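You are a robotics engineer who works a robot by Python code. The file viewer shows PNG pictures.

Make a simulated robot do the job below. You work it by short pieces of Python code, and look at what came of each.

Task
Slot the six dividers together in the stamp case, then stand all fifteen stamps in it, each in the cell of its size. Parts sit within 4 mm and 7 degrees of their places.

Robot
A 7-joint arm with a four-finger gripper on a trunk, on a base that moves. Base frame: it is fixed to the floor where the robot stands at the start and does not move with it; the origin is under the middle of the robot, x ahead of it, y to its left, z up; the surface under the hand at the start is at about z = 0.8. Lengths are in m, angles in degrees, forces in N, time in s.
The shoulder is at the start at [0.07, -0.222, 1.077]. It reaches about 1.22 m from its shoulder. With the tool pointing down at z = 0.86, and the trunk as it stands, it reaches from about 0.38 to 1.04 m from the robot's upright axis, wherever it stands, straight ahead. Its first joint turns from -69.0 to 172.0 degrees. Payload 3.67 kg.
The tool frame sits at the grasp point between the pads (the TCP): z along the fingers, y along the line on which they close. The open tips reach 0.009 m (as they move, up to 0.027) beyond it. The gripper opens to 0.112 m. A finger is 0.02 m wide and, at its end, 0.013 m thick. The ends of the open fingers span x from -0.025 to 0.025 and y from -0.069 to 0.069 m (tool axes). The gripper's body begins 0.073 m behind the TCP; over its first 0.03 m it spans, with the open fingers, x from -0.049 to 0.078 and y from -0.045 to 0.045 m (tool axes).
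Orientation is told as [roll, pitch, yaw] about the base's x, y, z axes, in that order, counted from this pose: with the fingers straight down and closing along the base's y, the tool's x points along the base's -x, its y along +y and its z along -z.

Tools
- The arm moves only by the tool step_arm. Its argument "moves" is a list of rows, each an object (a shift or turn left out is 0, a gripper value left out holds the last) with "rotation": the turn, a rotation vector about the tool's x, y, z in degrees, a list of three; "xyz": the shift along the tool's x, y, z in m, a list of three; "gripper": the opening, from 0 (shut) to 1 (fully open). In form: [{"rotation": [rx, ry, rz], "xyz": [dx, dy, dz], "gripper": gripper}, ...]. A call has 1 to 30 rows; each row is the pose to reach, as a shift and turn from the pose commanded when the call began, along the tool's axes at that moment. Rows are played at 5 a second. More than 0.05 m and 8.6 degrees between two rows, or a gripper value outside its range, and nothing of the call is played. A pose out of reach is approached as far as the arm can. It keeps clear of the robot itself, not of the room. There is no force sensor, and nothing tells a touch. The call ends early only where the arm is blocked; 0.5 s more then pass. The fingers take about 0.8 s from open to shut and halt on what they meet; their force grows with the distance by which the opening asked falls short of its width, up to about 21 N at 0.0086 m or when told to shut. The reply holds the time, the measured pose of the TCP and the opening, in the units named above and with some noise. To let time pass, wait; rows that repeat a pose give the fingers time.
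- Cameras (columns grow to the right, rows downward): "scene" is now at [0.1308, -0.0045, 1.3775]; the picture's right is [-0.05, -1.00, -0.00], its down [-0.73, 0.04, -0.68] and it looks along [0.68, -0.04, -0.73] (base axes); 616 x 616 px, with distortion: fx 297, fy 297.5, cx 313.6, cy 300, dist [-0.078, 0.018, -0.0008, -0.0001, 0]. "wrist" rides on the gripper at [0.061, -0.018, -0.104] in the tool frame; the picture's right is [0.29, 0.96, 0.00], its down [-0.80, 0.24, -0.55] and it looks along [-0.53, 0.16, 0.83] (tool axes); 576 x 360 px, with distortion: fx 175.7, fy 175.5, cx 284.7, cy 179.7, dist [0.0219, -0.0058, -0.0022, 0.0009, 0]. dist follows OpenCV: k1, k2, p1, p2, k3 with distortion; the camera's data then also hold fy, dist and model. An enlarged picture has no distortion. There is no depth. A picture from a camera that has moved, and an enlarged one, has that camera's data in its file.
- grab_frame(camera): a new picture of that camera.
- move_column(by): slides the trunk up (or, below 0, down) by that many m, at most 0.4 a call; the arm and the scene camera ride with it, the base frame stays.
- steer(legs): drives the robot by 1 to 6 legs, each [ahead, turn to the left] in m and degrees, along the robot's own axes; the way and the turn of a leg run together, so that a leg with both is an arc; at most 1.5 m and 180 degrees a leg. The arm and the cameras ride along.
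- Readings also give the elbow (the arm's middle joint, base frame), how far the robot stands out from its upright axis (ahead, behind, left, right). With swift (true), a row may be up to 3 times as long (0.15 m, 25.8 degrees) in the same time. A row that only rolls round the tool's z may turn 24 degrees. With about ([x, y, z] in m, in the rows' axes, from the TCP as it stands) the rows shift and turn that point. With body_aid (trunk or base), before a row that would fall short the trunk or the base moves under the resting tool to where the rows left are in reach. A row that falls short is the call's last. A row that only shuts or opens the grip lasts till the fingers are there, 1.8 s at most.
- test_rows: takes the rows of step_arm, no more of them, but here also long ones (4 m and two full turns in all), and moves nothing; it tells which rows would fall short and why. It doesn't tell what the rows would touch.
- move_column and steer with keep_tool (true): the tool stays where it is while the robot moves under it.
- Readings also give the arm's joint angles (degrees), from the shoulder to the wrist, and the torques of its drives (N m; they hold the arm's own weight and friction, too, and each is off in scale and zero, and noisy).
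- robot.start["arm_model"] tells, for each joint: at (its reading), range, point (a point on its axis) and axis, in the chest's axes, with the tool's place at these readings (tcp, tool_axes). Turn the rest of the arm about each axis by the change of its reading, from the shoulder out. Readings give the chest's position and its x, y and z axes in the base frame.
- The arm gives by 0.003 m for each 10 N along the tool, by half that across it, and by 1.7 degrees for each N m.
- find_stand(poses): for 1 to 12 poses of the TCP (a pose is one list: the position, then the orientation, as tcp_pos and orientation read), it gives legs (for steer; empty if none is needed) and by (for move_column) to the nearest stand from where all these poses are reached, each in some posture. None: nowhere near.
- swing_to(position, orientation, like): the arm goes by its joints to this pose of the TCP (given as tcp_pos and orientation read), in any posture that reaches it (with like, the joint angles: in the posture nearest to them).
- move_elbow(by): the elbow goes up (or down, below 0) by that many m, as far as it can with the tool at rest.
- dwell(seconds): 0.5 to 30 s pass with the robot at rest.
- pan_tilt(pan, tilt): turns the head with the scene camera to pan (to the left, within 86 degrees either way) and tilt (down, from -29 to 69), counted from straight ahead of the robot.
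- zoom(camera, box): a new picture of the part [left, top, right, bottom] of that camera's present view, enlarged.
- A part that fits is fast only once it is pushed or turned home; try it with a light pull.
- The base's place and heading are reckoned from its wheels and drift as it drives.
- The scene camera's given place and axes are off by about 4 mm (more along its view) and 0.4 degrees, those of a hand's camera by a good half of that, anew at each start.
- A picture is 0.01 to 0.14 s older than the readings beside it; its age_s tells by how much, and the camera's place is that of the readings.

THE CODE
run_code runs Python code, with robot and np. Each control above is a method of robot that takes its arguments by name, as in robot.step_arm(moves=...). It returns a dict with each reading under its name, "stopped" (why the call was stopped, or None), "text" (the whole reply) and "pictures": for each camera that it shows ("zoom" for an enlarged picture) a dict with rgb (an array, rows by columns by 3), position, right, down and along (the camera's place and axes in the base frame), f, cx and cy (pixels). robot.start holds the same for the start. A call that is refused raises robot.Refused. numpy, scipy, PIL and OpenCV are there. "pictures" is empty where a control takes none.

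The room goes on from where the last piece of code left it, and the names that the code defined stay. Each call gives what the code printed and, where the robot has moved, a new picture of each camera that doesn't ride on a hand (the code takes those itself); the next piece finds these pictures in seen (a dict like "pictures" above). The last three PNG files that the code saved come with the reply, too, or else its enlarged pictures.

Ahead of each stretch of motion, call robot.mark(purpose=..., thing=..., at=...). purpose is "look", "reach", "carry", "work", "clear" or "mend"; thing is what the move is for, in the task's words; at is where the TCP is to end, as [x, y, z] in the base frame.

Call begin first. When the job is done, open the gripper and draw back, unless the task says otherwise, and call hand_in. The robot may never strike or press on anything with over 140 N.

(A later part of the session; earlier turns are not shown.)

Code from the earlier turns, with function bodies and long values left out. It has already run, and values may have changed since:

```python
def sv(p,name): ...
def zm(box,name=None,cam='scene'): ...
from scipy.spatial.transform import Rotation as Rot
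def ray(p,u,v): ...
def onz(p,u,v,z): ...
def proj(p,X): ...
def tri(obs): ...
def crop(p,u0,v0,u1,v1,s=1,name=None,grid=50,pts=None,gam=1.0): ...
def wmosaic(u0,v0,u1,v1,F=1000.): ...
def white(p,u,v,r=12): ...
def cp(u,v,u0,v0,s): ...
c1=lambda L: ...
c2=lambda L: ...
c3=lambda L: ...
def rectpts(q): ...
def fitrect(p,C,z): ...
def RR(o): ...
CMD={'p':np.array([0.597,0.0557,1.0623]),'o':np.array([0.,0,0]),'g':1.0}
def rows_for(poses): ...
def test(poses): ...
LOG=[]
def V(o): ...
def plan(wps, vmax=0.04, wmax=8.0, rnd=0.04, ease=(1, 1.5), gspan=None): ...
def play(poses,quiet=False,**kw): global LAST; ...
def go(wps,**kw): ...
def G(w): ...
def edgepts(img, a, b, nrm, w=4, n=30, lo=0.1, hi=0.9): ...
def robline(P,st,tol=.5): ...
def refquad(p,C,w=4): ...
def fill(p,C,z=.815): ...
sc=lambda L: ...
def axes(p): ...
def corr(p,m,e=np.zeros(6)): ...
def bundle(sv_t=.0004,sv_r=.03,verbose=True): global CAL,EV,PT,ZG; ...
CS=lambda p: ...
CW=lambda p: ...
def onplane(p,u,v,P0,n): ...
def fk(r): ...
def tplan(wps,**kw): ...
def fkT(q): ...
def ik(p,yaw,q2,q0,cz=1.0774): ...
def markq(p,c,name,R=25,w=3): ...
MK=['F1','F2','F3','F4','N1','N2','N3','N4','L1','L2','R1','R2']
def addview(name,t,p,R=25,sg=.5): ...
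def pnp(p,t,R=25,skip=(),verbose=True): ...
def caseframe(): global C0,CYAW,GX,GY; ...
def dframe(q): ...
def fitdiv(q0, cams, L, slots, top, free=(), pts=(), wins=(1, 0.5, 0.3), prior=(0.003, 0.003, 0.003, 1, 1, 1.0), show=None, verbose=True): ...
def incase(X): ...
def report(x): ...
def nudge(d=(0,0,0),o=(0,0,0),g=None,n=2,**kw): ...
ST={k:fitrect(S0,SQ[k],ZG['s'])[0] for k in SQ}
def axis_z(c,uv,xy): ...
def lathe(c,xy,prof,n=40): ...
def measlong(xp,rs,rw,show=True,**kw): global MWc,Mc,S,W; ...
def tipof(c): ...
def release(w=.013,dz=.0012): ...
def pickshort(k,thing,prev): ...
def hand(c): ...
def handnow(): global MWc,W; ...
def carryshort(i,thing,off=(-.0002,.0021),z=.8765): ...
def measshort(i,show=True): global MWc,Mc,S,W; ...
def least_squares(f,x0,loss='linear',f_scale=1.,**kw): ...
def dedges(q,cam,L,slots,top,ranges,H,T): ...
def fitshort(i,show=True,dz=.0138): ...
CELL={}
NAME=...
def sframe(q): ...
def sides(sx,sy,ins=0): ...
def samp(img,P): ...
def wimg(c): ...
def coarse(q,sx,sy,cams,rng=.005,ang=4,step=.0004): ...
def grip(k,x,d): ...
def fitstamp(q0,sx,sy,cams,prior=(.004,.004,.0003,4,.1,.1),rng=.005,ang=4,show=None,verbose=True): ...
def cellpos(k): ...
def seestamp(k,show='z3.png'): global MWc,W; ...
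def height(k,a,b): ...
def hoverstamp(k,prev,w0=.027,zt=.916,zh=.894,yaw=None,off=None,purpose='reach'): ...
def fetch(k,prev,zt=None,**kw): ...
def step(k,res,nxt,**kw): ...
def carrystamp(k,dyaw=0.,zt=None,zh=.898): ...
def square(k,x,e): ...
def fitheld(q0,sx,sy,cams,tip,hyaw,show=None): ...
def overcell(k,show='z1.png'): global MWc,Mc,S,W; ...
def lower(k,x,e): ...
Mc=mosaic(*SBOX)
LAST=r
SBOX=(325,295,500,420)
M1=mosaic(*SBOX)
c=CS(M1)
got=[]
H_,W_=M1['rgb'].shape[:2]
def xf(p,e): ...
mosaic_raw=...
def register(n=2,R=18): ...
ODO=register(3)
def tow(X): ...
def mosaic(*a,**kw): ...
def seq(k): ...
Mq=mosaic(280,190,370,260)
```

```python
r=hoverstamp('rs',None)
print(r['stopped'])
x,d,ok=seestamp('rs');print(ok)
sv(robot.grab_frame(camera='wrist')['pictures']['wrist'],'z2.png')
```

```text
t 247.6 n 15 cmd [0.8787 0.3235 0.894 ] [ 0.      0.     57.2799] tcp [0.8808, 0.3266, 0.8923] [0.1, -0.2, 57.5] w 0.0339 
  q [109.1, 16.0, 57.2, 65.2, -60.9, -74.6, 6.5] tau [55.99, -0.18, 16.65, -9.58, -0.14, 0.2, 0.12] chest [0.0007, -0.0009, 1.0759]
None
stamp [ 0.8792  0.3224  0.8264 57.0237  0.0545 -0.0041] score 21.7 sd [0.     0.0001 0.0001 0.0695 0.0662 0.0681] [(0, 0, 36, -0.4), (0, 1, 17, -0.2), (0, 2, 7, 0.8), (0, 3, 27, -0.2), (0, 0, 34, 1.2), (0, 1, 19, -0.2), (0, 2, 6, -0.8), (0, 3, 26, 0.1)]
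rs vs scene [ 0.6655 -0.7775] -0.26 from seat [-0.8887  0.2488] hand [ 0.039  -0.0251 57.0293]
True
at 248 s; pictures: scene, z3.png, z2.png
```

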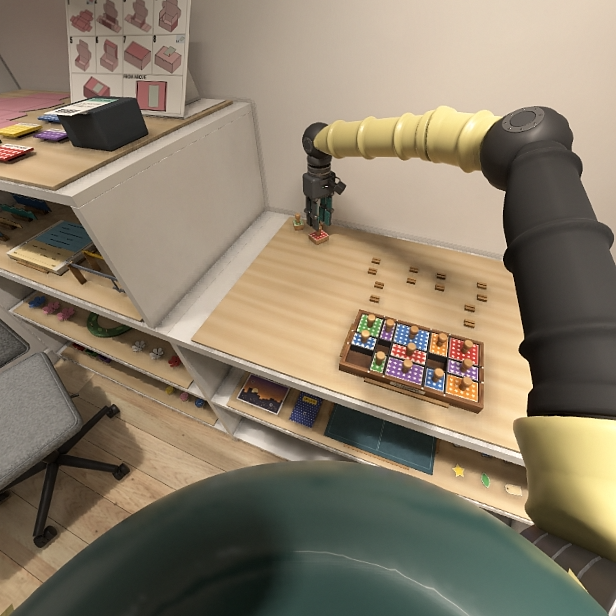

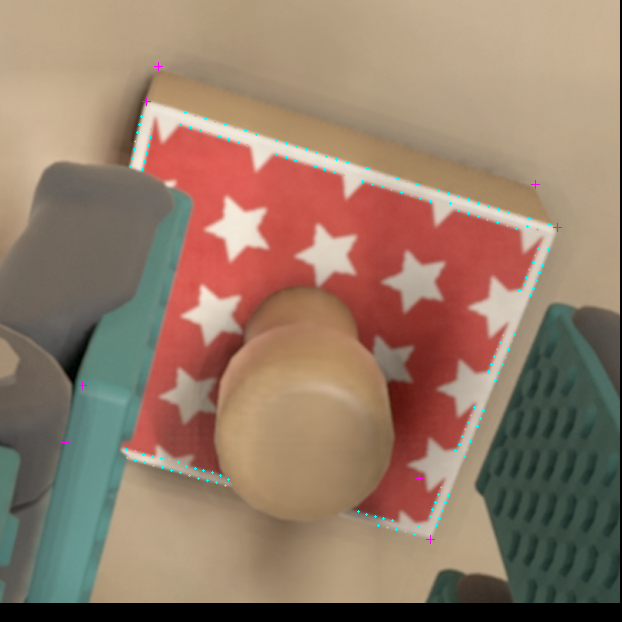

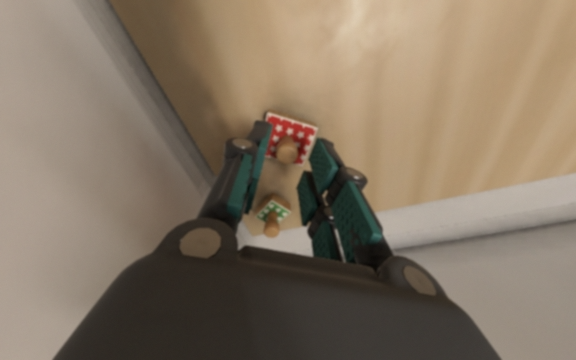

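```python
r=grip('rs',x,d)
print(r['stopped'],r['gripper_width'])
if not r['stopped'] and .013<r['gripper_width']<.019:
    r=carrystamp('rs')
    if not r['stopped'] and .013<r['gripper_width']<.019:
        res=overcell('rs');sv(Mc,'z2.png')
```

```text
t 249.2 n 4 cmd [0.8778 0.3238 0.8658] [ 0.      0.     57.2743] tcp [0.8787, 0.3268, 0.8647] [0.1, 0.0, 57.3] w 0.0156 
  q [107.9, 15.8, 56.0, 65.6, -61.1, -72.5, 6.8] tau [55.2, -0.37, 14.93, -10.23, 0.17, 0.21, 0.1] chest [0.0007, -0.001, 1.0759]
None 0.0156
t 253.9 n 22 cmd [0.4799 0.0835 0.898 ] [0.     0.     0.0937] tcp [0.4834, 0.0848, 0.8968] [0.2, 0.1, 0.4] w 0.0156 
  q [140.6, 34.5, 40.9, 139.1, -70.1, -52.5, 103.4] tau [29.06, -6.39, 12.66, -7.36, 0.02, 0.14, 0.25] chest [0.0006, -0.0011, 1.076]
w ['F3', 'N1', 'N2', 'N3', 'N4'] res [0.2 0.1 0.2 0.2 0.1] shift [ 1.75 -0.92 -0.17] [-0.01   0.043 -0.087]
s ['F2', 'F3', 'F4', 'N1', 'N2', 'N3', 'N4', 'L2', 'R1', 'R2'] res [0.2 0.1 0.2 0.2 0.2 0.1 0.  0.2 0.1 0.2] shift [ 0.08 -0.01 -0.01] [ 0.005 -0.002 -0.007]
held [ 0.4827  0.081   0.8624 -0.7745 -0.0275 -0.1041] [(0, 'o0', 11, 0.1), (0, 'o2', 2, 1.0), (0, 'i0', 9, 2.0), (0, 'b0', 40, -0.2), (1, 'o0', 33, -0.8), (1, 'o2', 10, -0.3), (1, 'o3', 4, -0.1), (1, 'i0', 29, 0.7), (1, 'i2', 7, -0.7), (1, 'b0', 37, 0.3), (1, 'v1', 8, -0.5)]
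rs bottom off cell mm [ 2.76 -0.34  6.56] yaw -0.87 tilt [-0.  -0.1] seat [  0.57   0.13 -12.28] hand [ 0.23 -0.01 -0.01]
at 254 s; pictures: scene, z1.png, z2.png
```

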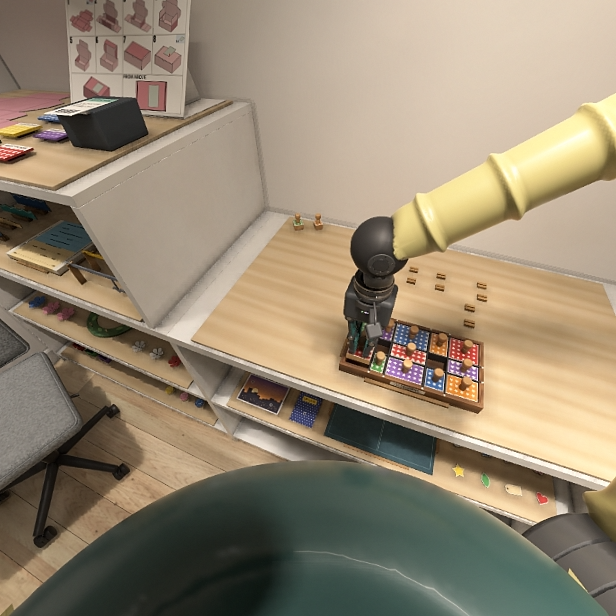

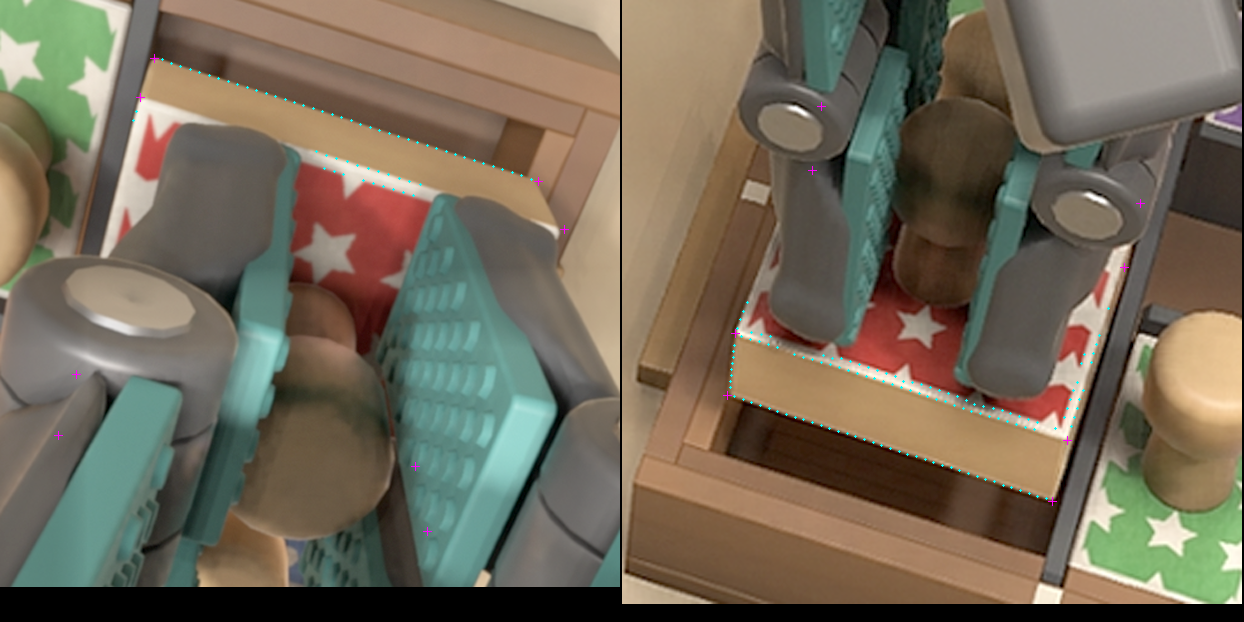

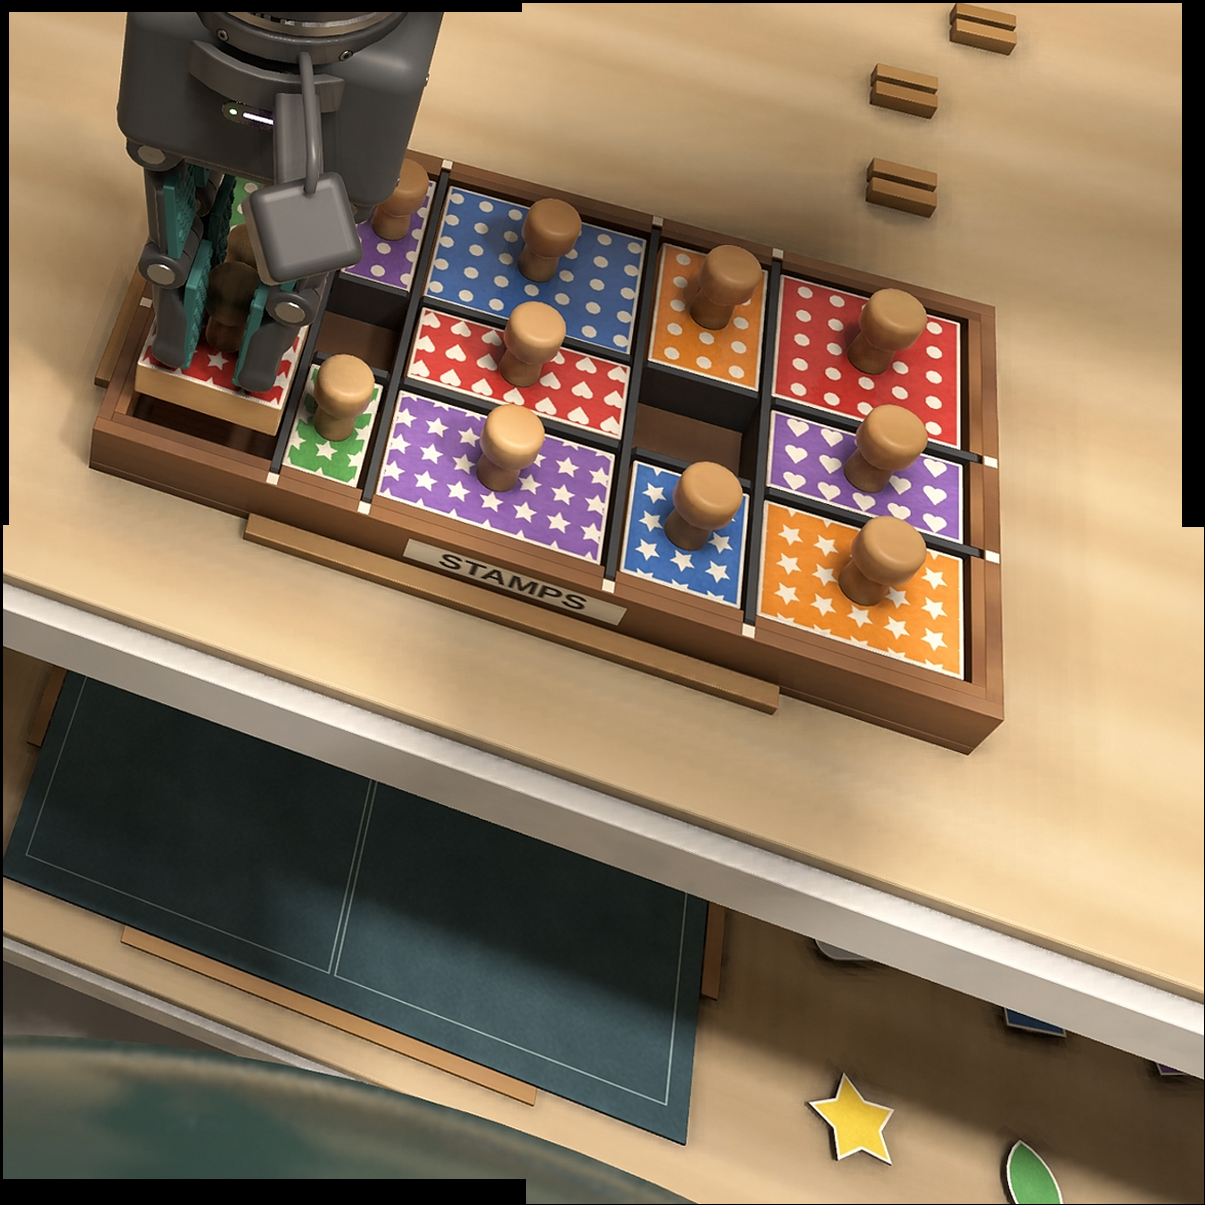

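```python
x,e=res
robot.mark(purpose='carry',thing=NAME['rs']+' stamp',at=list(CMD['p']+[-.0025,.0003,-.003]))
nudge([-.0025,.0003,-.003],[0,0,.8],n=2)
res=overcell('rs')
Mq=mosaic(270,185,350,250);Sq=CS(Mq)
for k in['oh','gh']:
    c=CELL[k]
    xx,sd=fitstamp([*ST[k][:2],ZG['s'],c['yaw'],0,0],c['sx'],c['sy'],[Sq],prior=(.004,.004,.0003,6,.07,.07),show='z2.png' if k=='oh' else 'z3.png',rng=.004)
    print(k,xx,sd)
```

```text
t 254.6 n 2 cmd [0.4774 0.0838 0.895 ] [0.     0.     0.8937] tcp [0.48, 0.0855, 0.8951] [0.2, 0.0, 0.8] w 0.0156 
  q [140.4, 34.1, 40.9, 139.3, -70.4, -52.1, 103.5] tau [28.49, -6.53, 13.05, -6.81, 0.21, 0.05, 0.11] chest [0.0007, -0.0008, 1.076]
w ['F3', 'N1', 'N2', 'N3', 'N4'] res [0.3 0.1 0.3 0.3 0.1] shift [ 2.8  -1.71  0.36] [0.027 0.015 0.042]
s ['F2', 'F3', 'F4', 'N1', 'N2', 'N3', 'N4', 'L2', 'R1', 'R2'] res [0.2 0.1 0.1 0.3 0.3 0.  0.  1.1 0.2 0.3] shift [-0.08 -0.22  0.06] [-0.003  0.003 -0.013]
held [ 0.4797  0.082   0.8591 -0.245  -0.0562 -0.1637] [(0, 'o0', 11, 0.2), (0, 'o2', 2, 1.4), (0, 'i0', 9, 2.0), (0, 'b0', 39, -0.2), (1, 'o0', 35, -0.8), (1, 'o2', 9, -0.1), (1, 'o3', 3, -0.3), (1, 'i0', 30, 0.7), (1, 'i2', 6, -0.8), (1, 'b0', 37, 0.4), (1, 'v1', 8, -0.7)]
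rs bottom off cell mm [-0.17  0.58  3.32] yaw -0.34 tilt [-0.1 -0.2] seat [  0.62   0.12 -12.45] hand [ 0.17 -0.02  0.52]
stamp [ 0.9474  0.3495  0.8283 37.2952 -0.0211  0.0052] score 20.2 sd [0.0005 0.0002 0.0003 0.4627 0.0693 0.0695] [(0, 0, 9, -1.2), (0, 3, 4, -0.4), (0, 0, 9, 0.6), (0, 1, 4, 1.1), (0, 2, 5, -0.3), (0, 3, 5, 0.5)]
oh [ 0.9474  0.3495  0.8283 37.2952 -0.0211  0.0052] [0.0005 0.0002 0.0003 0.4627 0.0693 0.0695]
stamp [  0.9254   0.4141   0.8284 -56.008   -0.0067   0.0231] score 33.3 sd [0.0004 0.0002 0.0003 0.2536 0.0689 0.0672] [(0, 0, 9, -0.4), (0, 1, 8, 0.5), (0, 2, 12, 1.2), (0, 0, 8, -0.4), (0, 1, 8, 0.2), (0, 2, 12, -0.7), (0, 3, 7, -0.0)]
gh [  0.9254   0.4141   0.8284 -56.008   -0.0067   0.0231] [0.0004 0.0002 0.0003 0.2536 0.0689 0.0672]
at 255 s; pictures: scene, z1.png, z2.png, z3.png
```

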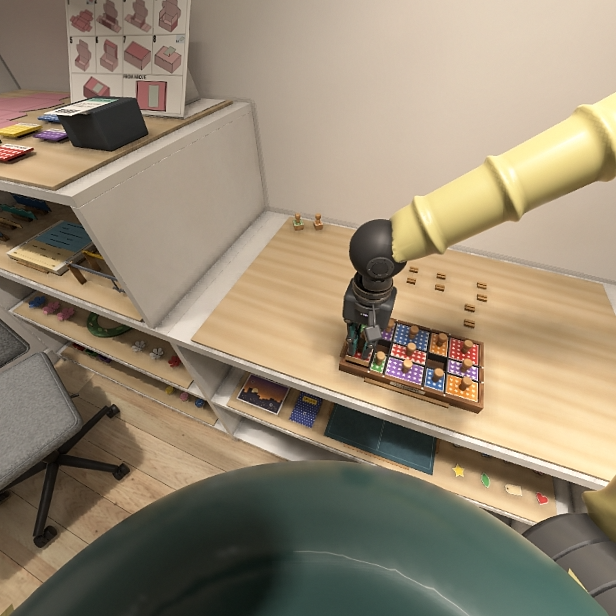

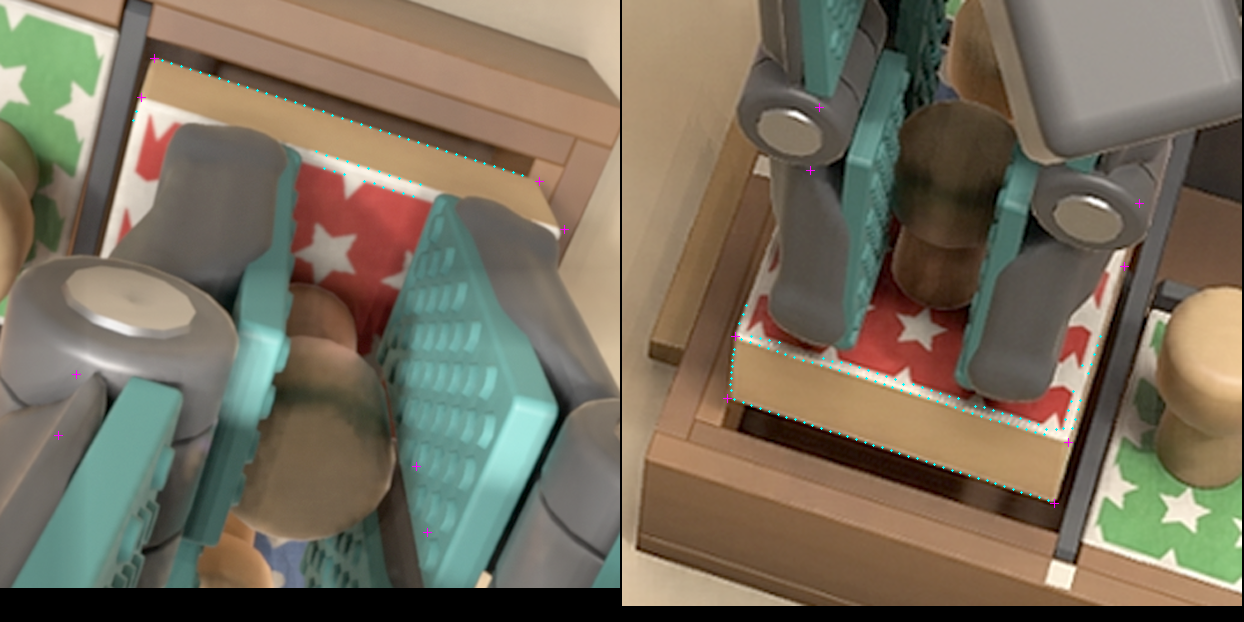

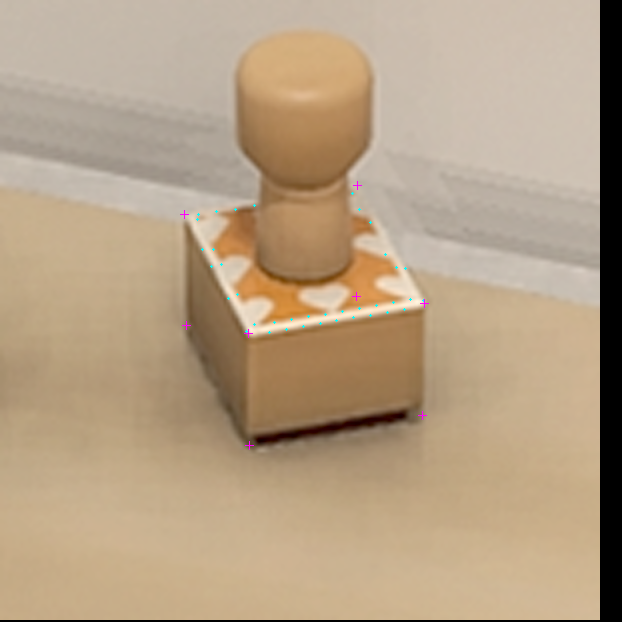

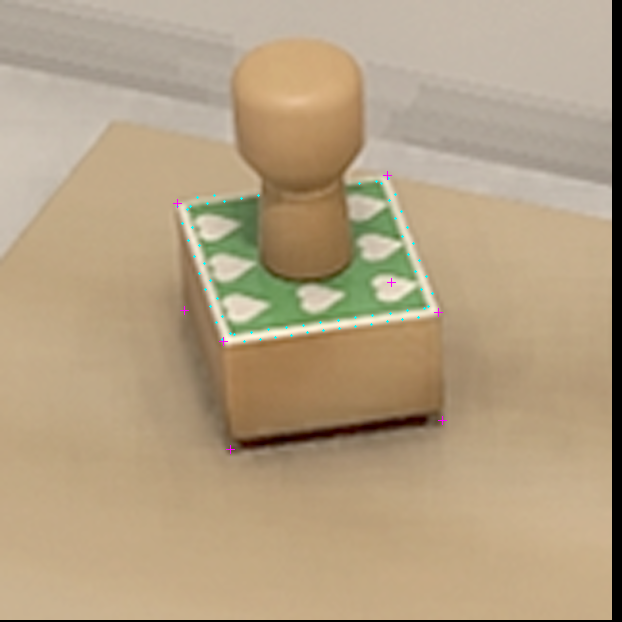

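```python
ST['oh'][:2]=[0.947,0.3495];CELL['oh']['yaw']=37.3;ST['gh'][:2]=[0.925,0.4141];CELL['gh']['yaw']=-56.0
left=lower('rs',*res)
print(LAST['stopped'],LAST['gripper_width'],left)
sv(mosaic(*SBOX),'z2.png')
```

```text
t 256.1 n 6 cmd [0.4775 0.0834 0.8692] [0.     0.     1.1985] tcp [0.4806, 0.0841, 0.8692] [0.4, 0.0, 1.4] w 0.0156 
  q [138.2, 33.1, 39.4, 139.6, -74.2, -49.8, 105.3] tau [27.82, -7.33, 11.03, -5.98, -0.21, 0.13, 0.12] chest [0.0003, -0.0013, 1.0753]
w ['F3', 'N1', 'N2', 'N3'] res [0.1 0.1 0.2 0.2] shift [ 1.81 -1.12 -0.49] [ 0.013 -0.013 -0.059]
tip [-50.067  110.2527  10.8241] hand [ 0.2708 -0.0003  1.0646]
above the floor mm 0.57 off cell [0.3003 0.1683]
None 0.0156 0.0005721342739621917
at 256 s; pictures: scene, z2.png
```

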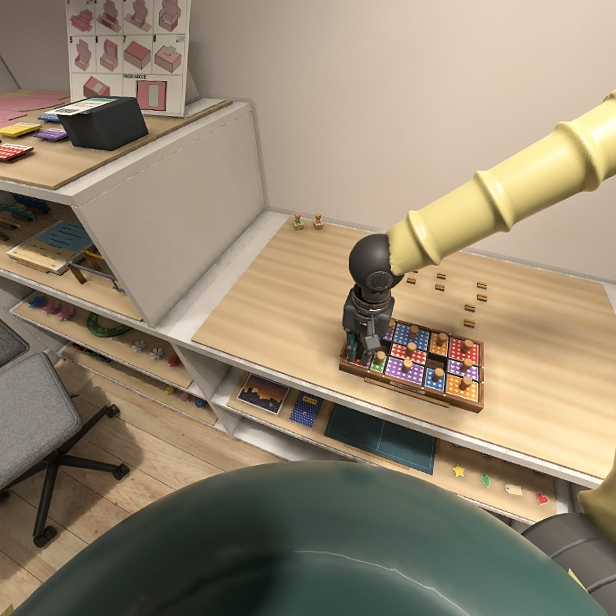

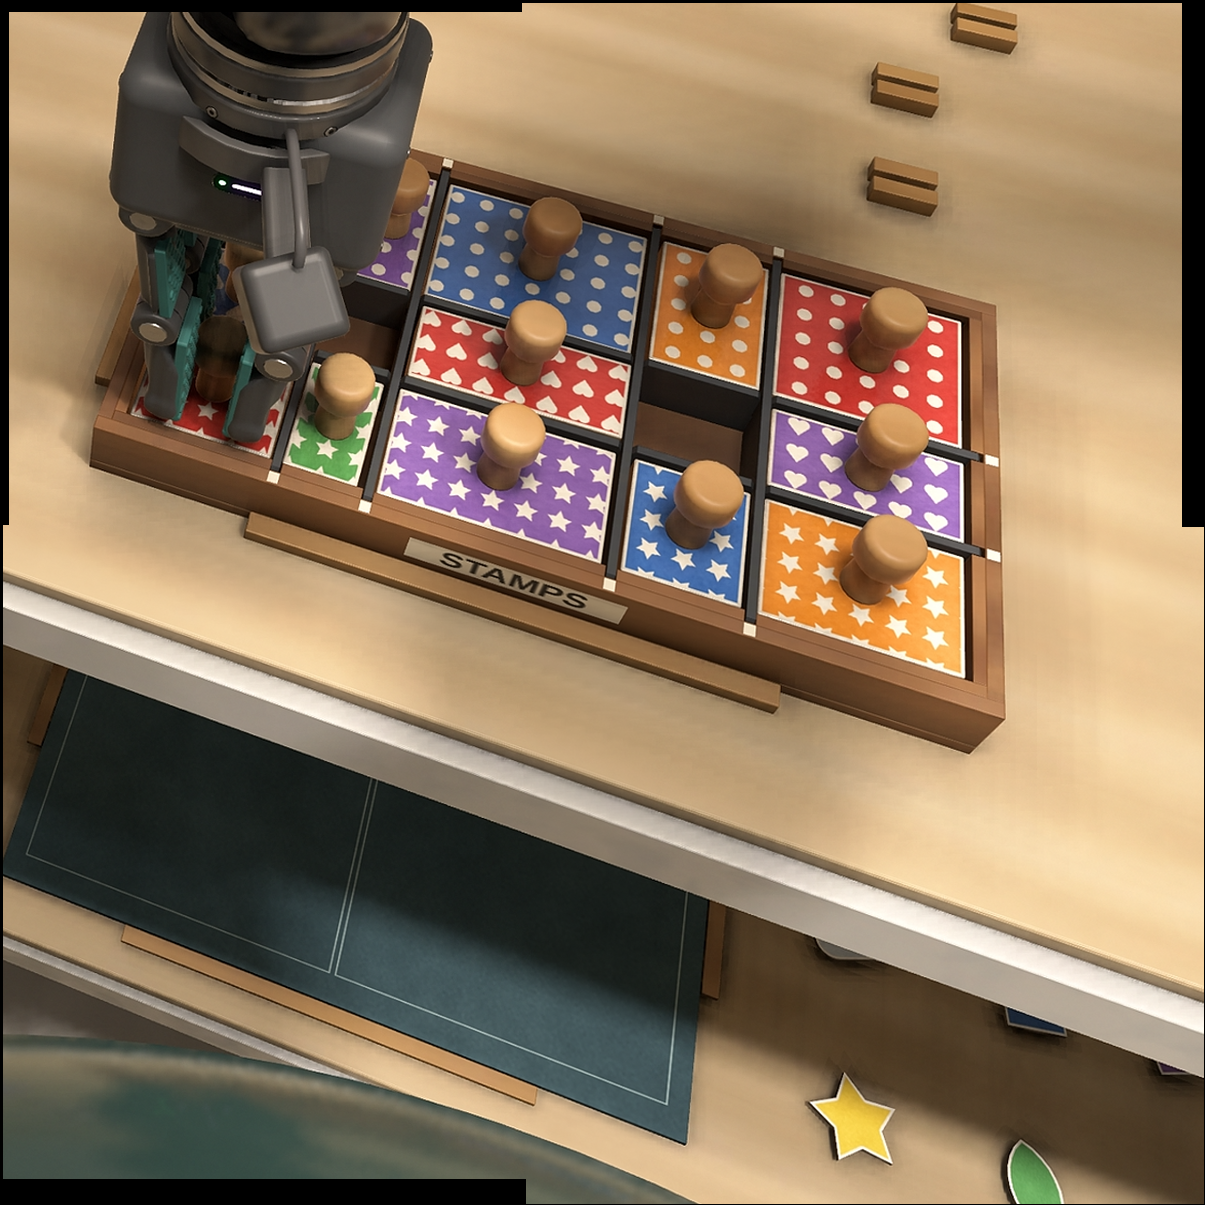

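```python
Mq=mosaic(240,90,400,260);Sq=CS(Mq)
pts=[]
for xw in(1.0,1.015,1.03):
    pts+=list(proj(Sq,[[xw,y,.80] for y in np.arange(.1,.56,.03)]))
crop(Mq,0,0,Mq['rgb'].shape[1],Mq['rgb'].shape[0],1,'z1.png',grid=100,pts=pts)
```

```text
at 256 s; pictures: z1.png
```

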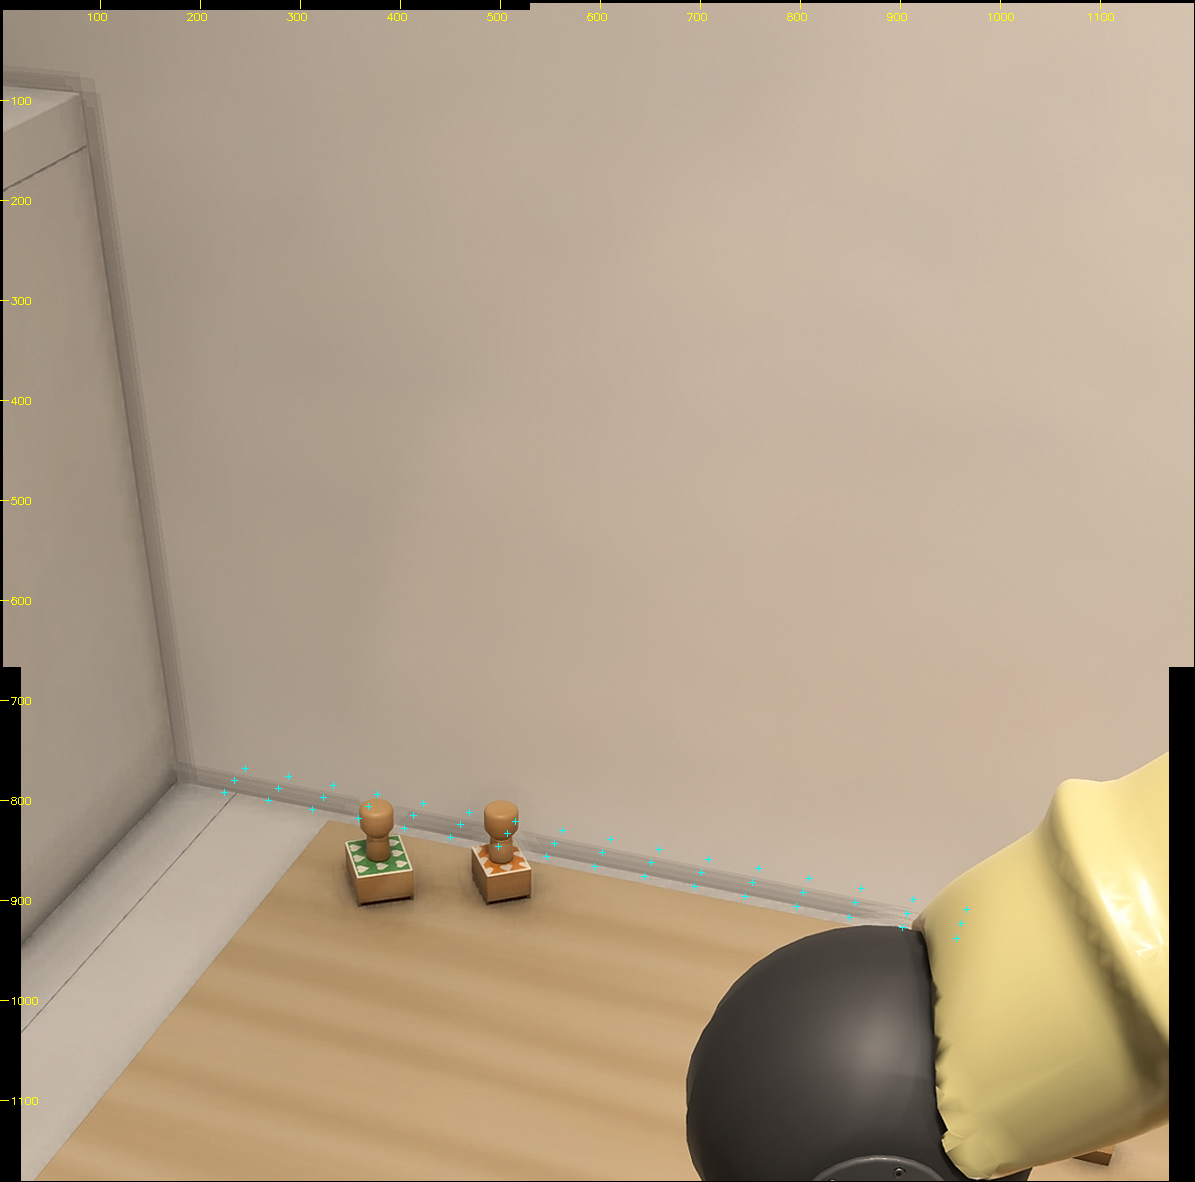

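```python
p0=robot.start['pictures']['scene']
crop(p0,0,0,616,616,2,'z1.png',grid=50,gam=.8)
pw=robot.grab_frame(camera='wrist')['pictures']['wrist']
crop(pw,0,0,576,360,2,'z2.png',grid=50,gam=.8)
ps=robot.grab_frame(camera='scene')['pictures']['scene']
crop(ps,0,0,616,616,2,'z3.png',grid=50,gam=.8)
```

```text
at 256 s; pictures: z1.png, z2.png, z3.png
```

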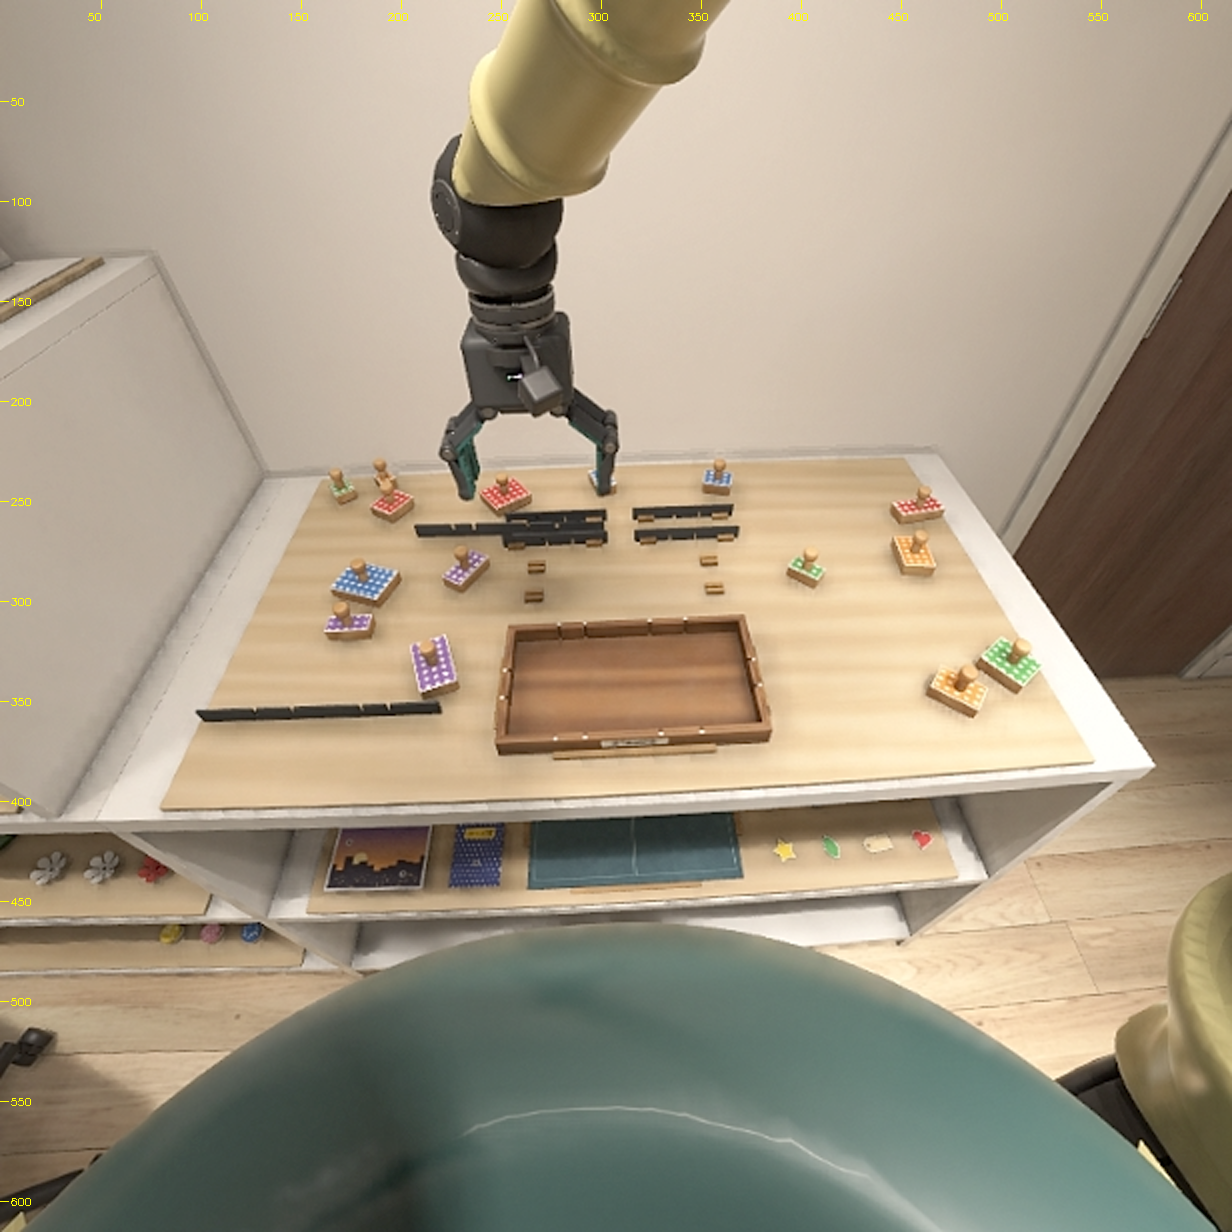

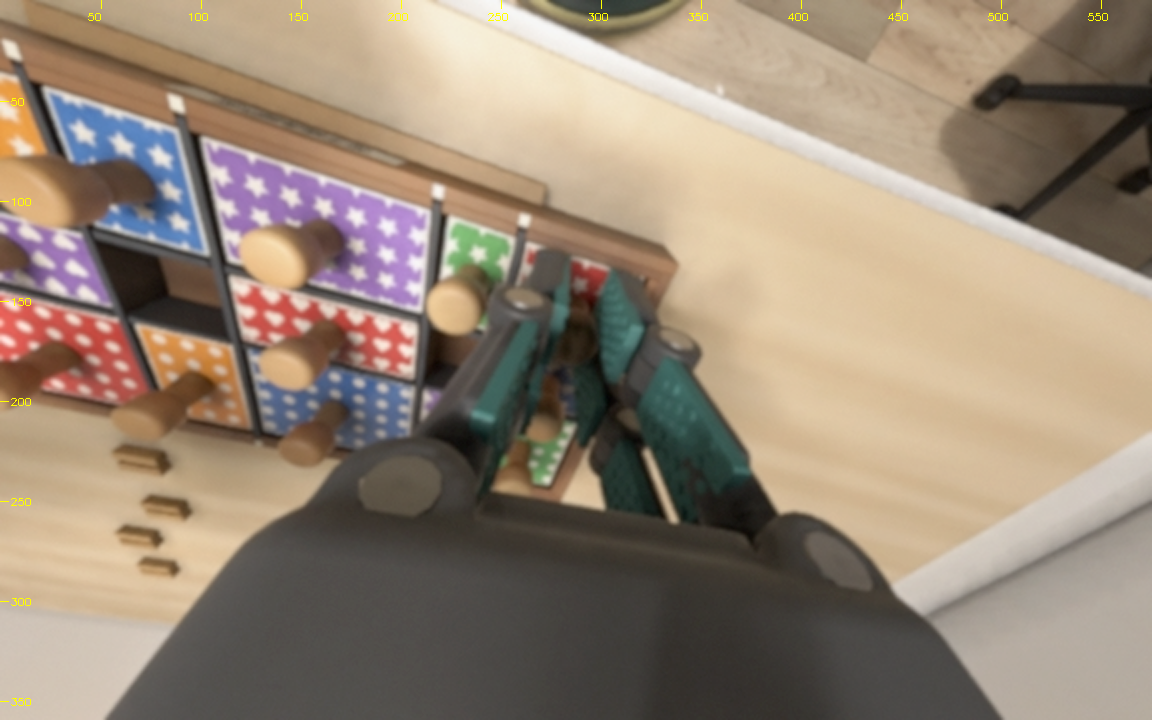

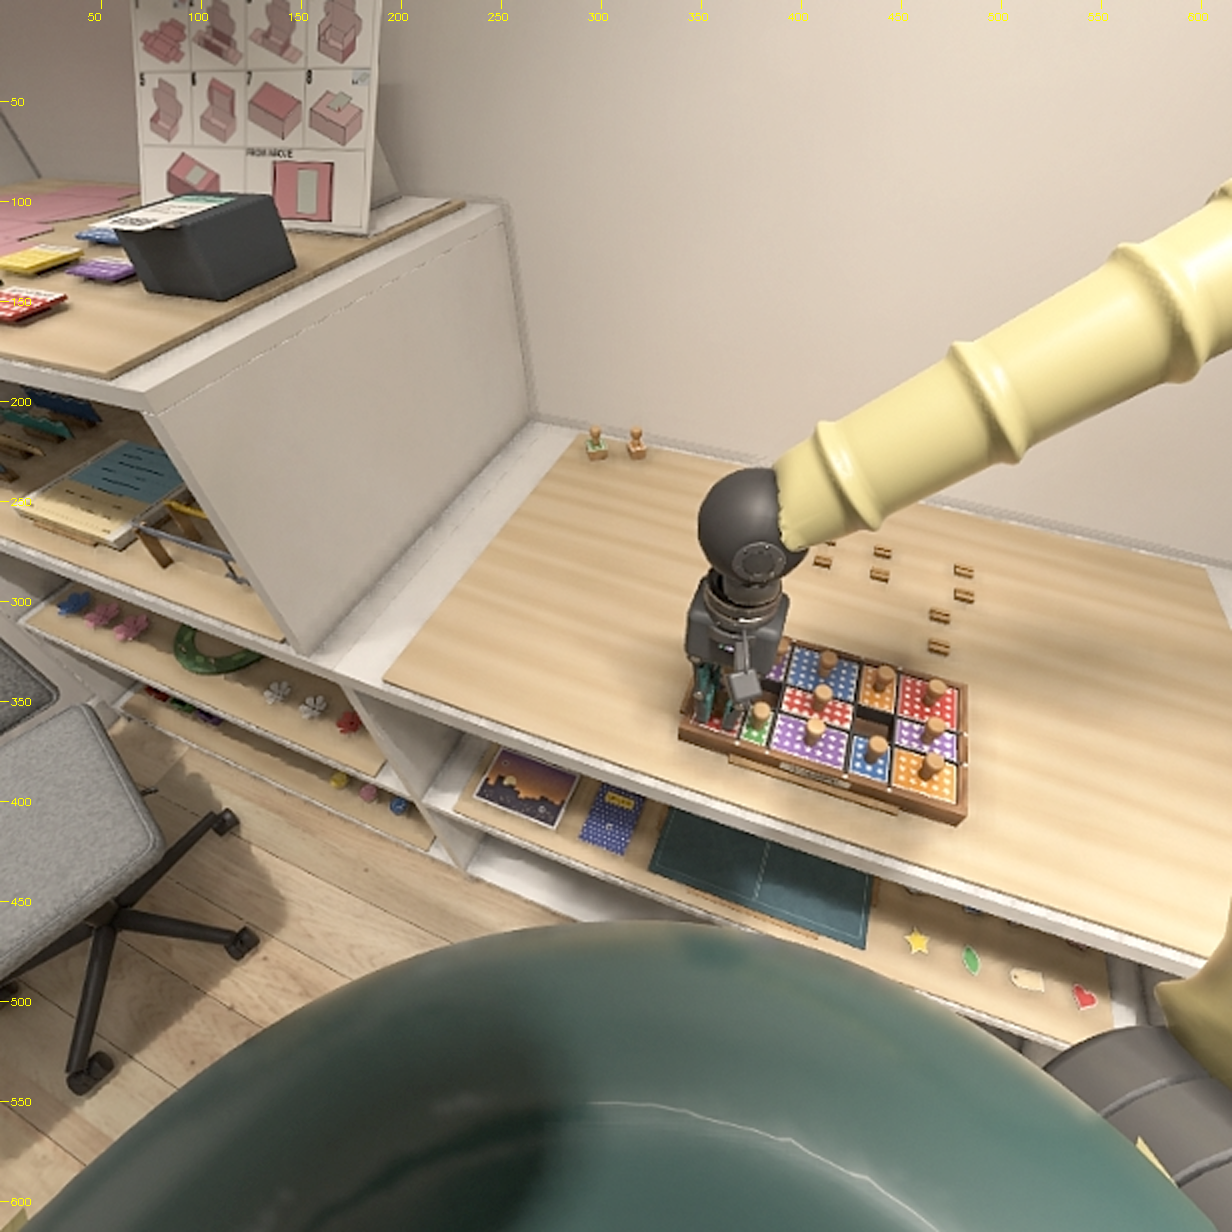

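```python
c=CS(p0)
crop(p0,520,290,616,360,10,'z1.png',grid=10,gam=.8)
for u,v in[(552,338.5),(570,339),(588,339),(598,339),(604,338),(612,337)]:
    print(u,v,onz(c,u,v,0))
for k in ST:
    y=np.radians(CELL[k]['yaw']);print(k,ST[k][:2],round(CELL[k]['yaw'],1),round(ST[k][0]+.049*abs(np.cos(y))+.045*abs(np.sin(y)),4))
```

```text
552 338.5 [ 1.0362 -1.4449  0.    ]
570 339 [ 1.0247 -1.5554  0.    ]
588 339 [ 1.0165 -1.669   0.    ]
598 339 [ 1.0119 -1.7325  0.    ]
604 338 [ 1.0161 -1.7761  0.    ]
612 337 [ 1.0195 -1.8328  0.    ]
gh [0.925  0.4141] -56.0 0.9897
rs [0.8786 0.3231] 57.3 0.9429
rd [0.8888 0.1478] 35.1 0.9547
bd [0.7079 0.3207] -19.9 0.7693
ph [0.7243 0.1857] 58.7 0.7882
pd [0.6301 0.3215] 90.4 0.6754
ps [0.563 0.202] -70.6 0.6217
gs [ 0.696  -0.2758] 49.1 0.7621
rh [ 0.8217 -0.4836] 9.7 0.8775
os [ 0.7213 -0.437 ] 84.1 0.771
gd [ 0.5249 -0.4655] 29.3 0.5896
od [ 0.4929 -0.4024] 50.0 0.5589
bs [ 0.9065 -0.1871] 74.5 0.9629
bh [ 0.9185 -0.0041] -72.6 0.9761
oh [0.947  0.3495] 37.3 1.0132
at 256 s; pictures: z1.png
```

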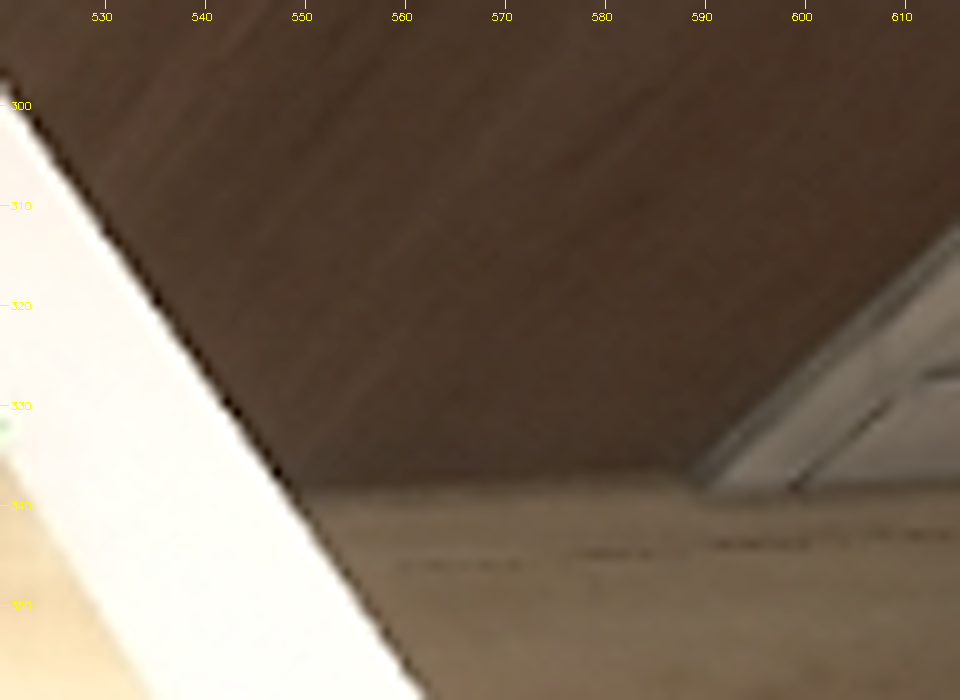

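```python
r=hoverstamp('oh','rs',off=(-.0012,.002))
print(r['stopped'])
x,d,ok=seestamp('oh');print(ok)
Mq=mosaic(265,105,365,250);sv(Mq,'z2.png')
```

```text
t 261.0 n 18 cmd [0.9451 0.3506 0.894 ] [ 0.   0.  37.3] tcp [0.946, 0.3556, 0.8932] [0.0, 0.3, 37.9] w 0.0335 
  q [104.0, 8.0, 56.4, 44.3, -57.2, -79.7, 15.2] tau [60.28, 1.77, 12.64, -11.58, 0.17, 0.14, -0.05] chest [0.001, 0.0001, 1.0785]
None
stamp [ 0.9455  0.3492  0.8292 37.1871 -0.0156 -0.001 ] score 21.7 sd [0.     0.0001 0.0002 0.1342 0.0694 0.0697] [(0, 0, 36, -0.6), (0, 1, 4, 0.5), (0, 2, 20, 0.2), (0, 3, 10, -0.1), (0, 0, 34, 0.9), (0, 1, 3, 0.4), (0, 2, 20, -0.2), (0, 3, 12, 0.2)]
oh vs scene [-1.5432 -0.3307] -0.11 from seat [-0.6208 -1.429 ] hand [-0.0704  0.3402 37.4293]
True
at 261 s; pictures: scene, z3.png, z2.png
```

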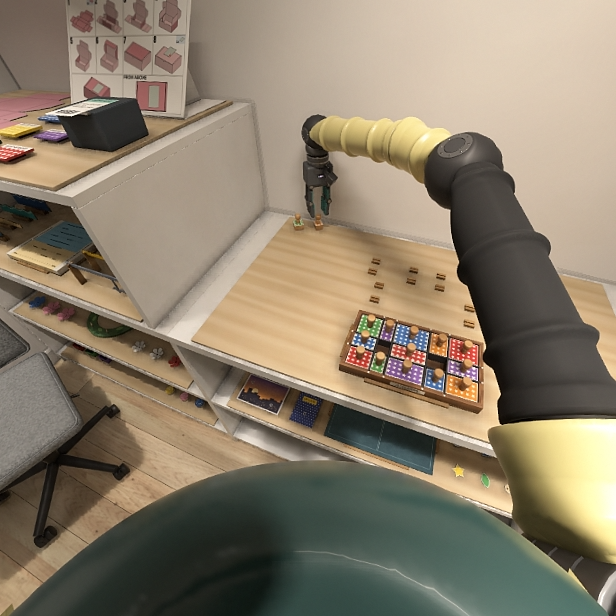

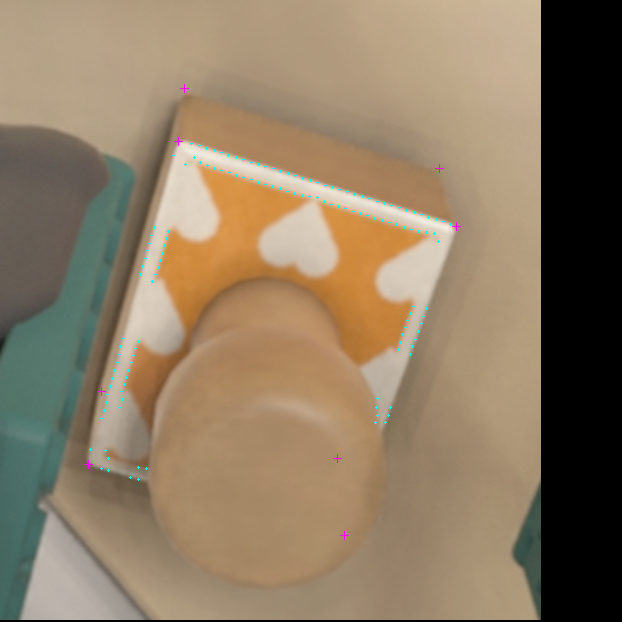

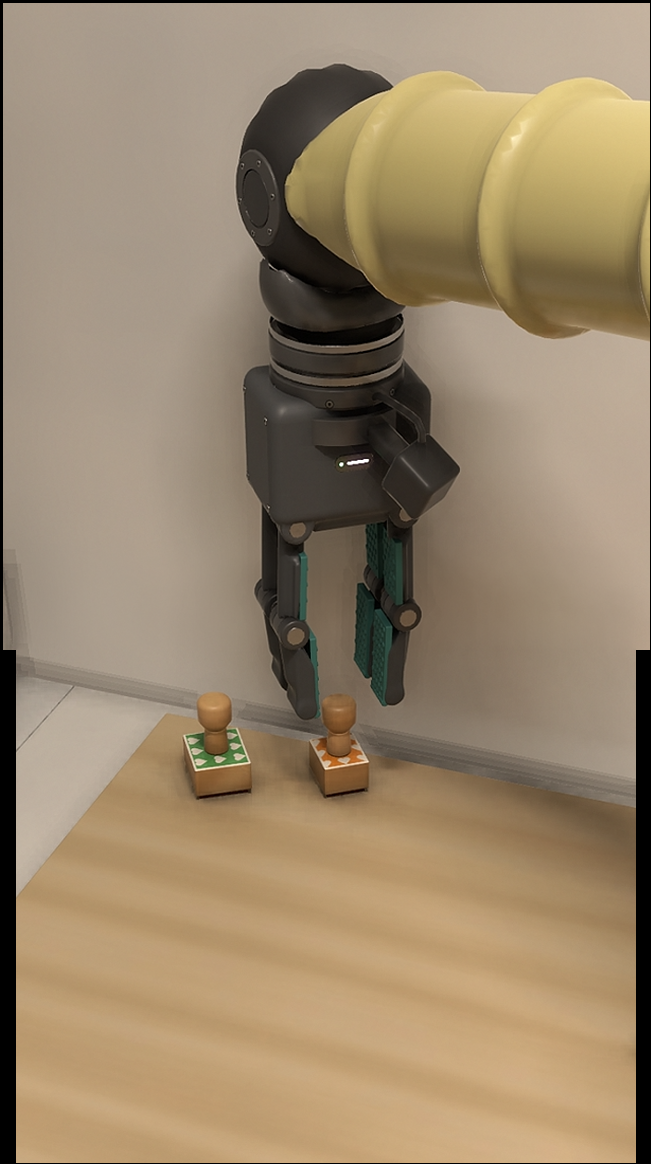

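```python
DRIFT=np.array([-.0019,.0001])
r=grip('oh',x,d)
print(r['stopped'],r['gripper_width'])
if not r['stopped'] and .013<r['gripper_width']<.019:
    r=carrystamp('oh')
    if not r['stopped'] and .013<r['gripper_width']<.019:
        res=overcell('oh');sv(Mc,'z2.png')
```

```text
t 262.3 n 4 cmd [0.9444 0.3492 0.8669] [ 0.      0.     37.0578] tcp [0.9447, 0.3513, 0.8649] [-0.2, -0.2, 37.2] w 0.0159 
  q [103.2, 8.6, 55.2, 46.1, -57.4, -76.9, 16.5] tau [60.58, 0.67, 12.92, -10.81, 0.13, 0.08, 0.11] chest [0.0009, 0.0, 1.0785]
None 0.0159
t 267.5 n 24 cmd [0.5209 0.0408 0.898 ] [0.     0.     0.0937] tcp [0.5231, 0.041, 0.8977] [-0.1, 0.2, 0.4] w 0.0159 
  q [141.4, 42.4, 37.8, 137.7, -71.7, -57.3, 96.3] tau [26.03, -11.85, 13.92, -7.31, 0.09, 0.21, 0.07] chest [0.0005, -0.0008, 1.0757]
w ['F1', 'F3', 'F4', 'N1', 'N2', 'N3', 'L2', 'R2'] res [0.3 0.3 0.7 0.2 0.3 0.2 0.1 0.1] shift [ 2.07 -0.83 -0.12] [-0.07   0.133  0.049]
s ['F3', 'F4', 'N1', 'N2', 'N3', 'N4', 'L1', 'L2', 'R1', 'R2'] res [0.  0.2 0.2 0.1 0.  0.1 0.2 0.1 0.1 0.2] shift [ 0.1   0.03 -0.45] [ 0.008  0.008 -0.002]
held [ 0.5234  0.0383  0.8611 -1.1516  0.1002 -0.1499] [(0, 'o0', 16, -0.6), (0, 'i0', 17, 1.2), (0, 'b0', 20, -0.1), (1, 'o0', 9, -0.8), (1, 'i0', 9, -0.0), (1, 'b0', 18, 0.4), (1, 'v1', 7, 2.7), (1, 'v2', 8, -0.8)]
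oh bottom off cell mm [0.13 0.04 5.33] yaw -1.25 tilt [ 0.1 -0.1] seat [  1.05   0.06 -13.44] hand [-0.16  0.17  0.1 ]
at 268 s; pictures: scene, z1.png, z2.png
```

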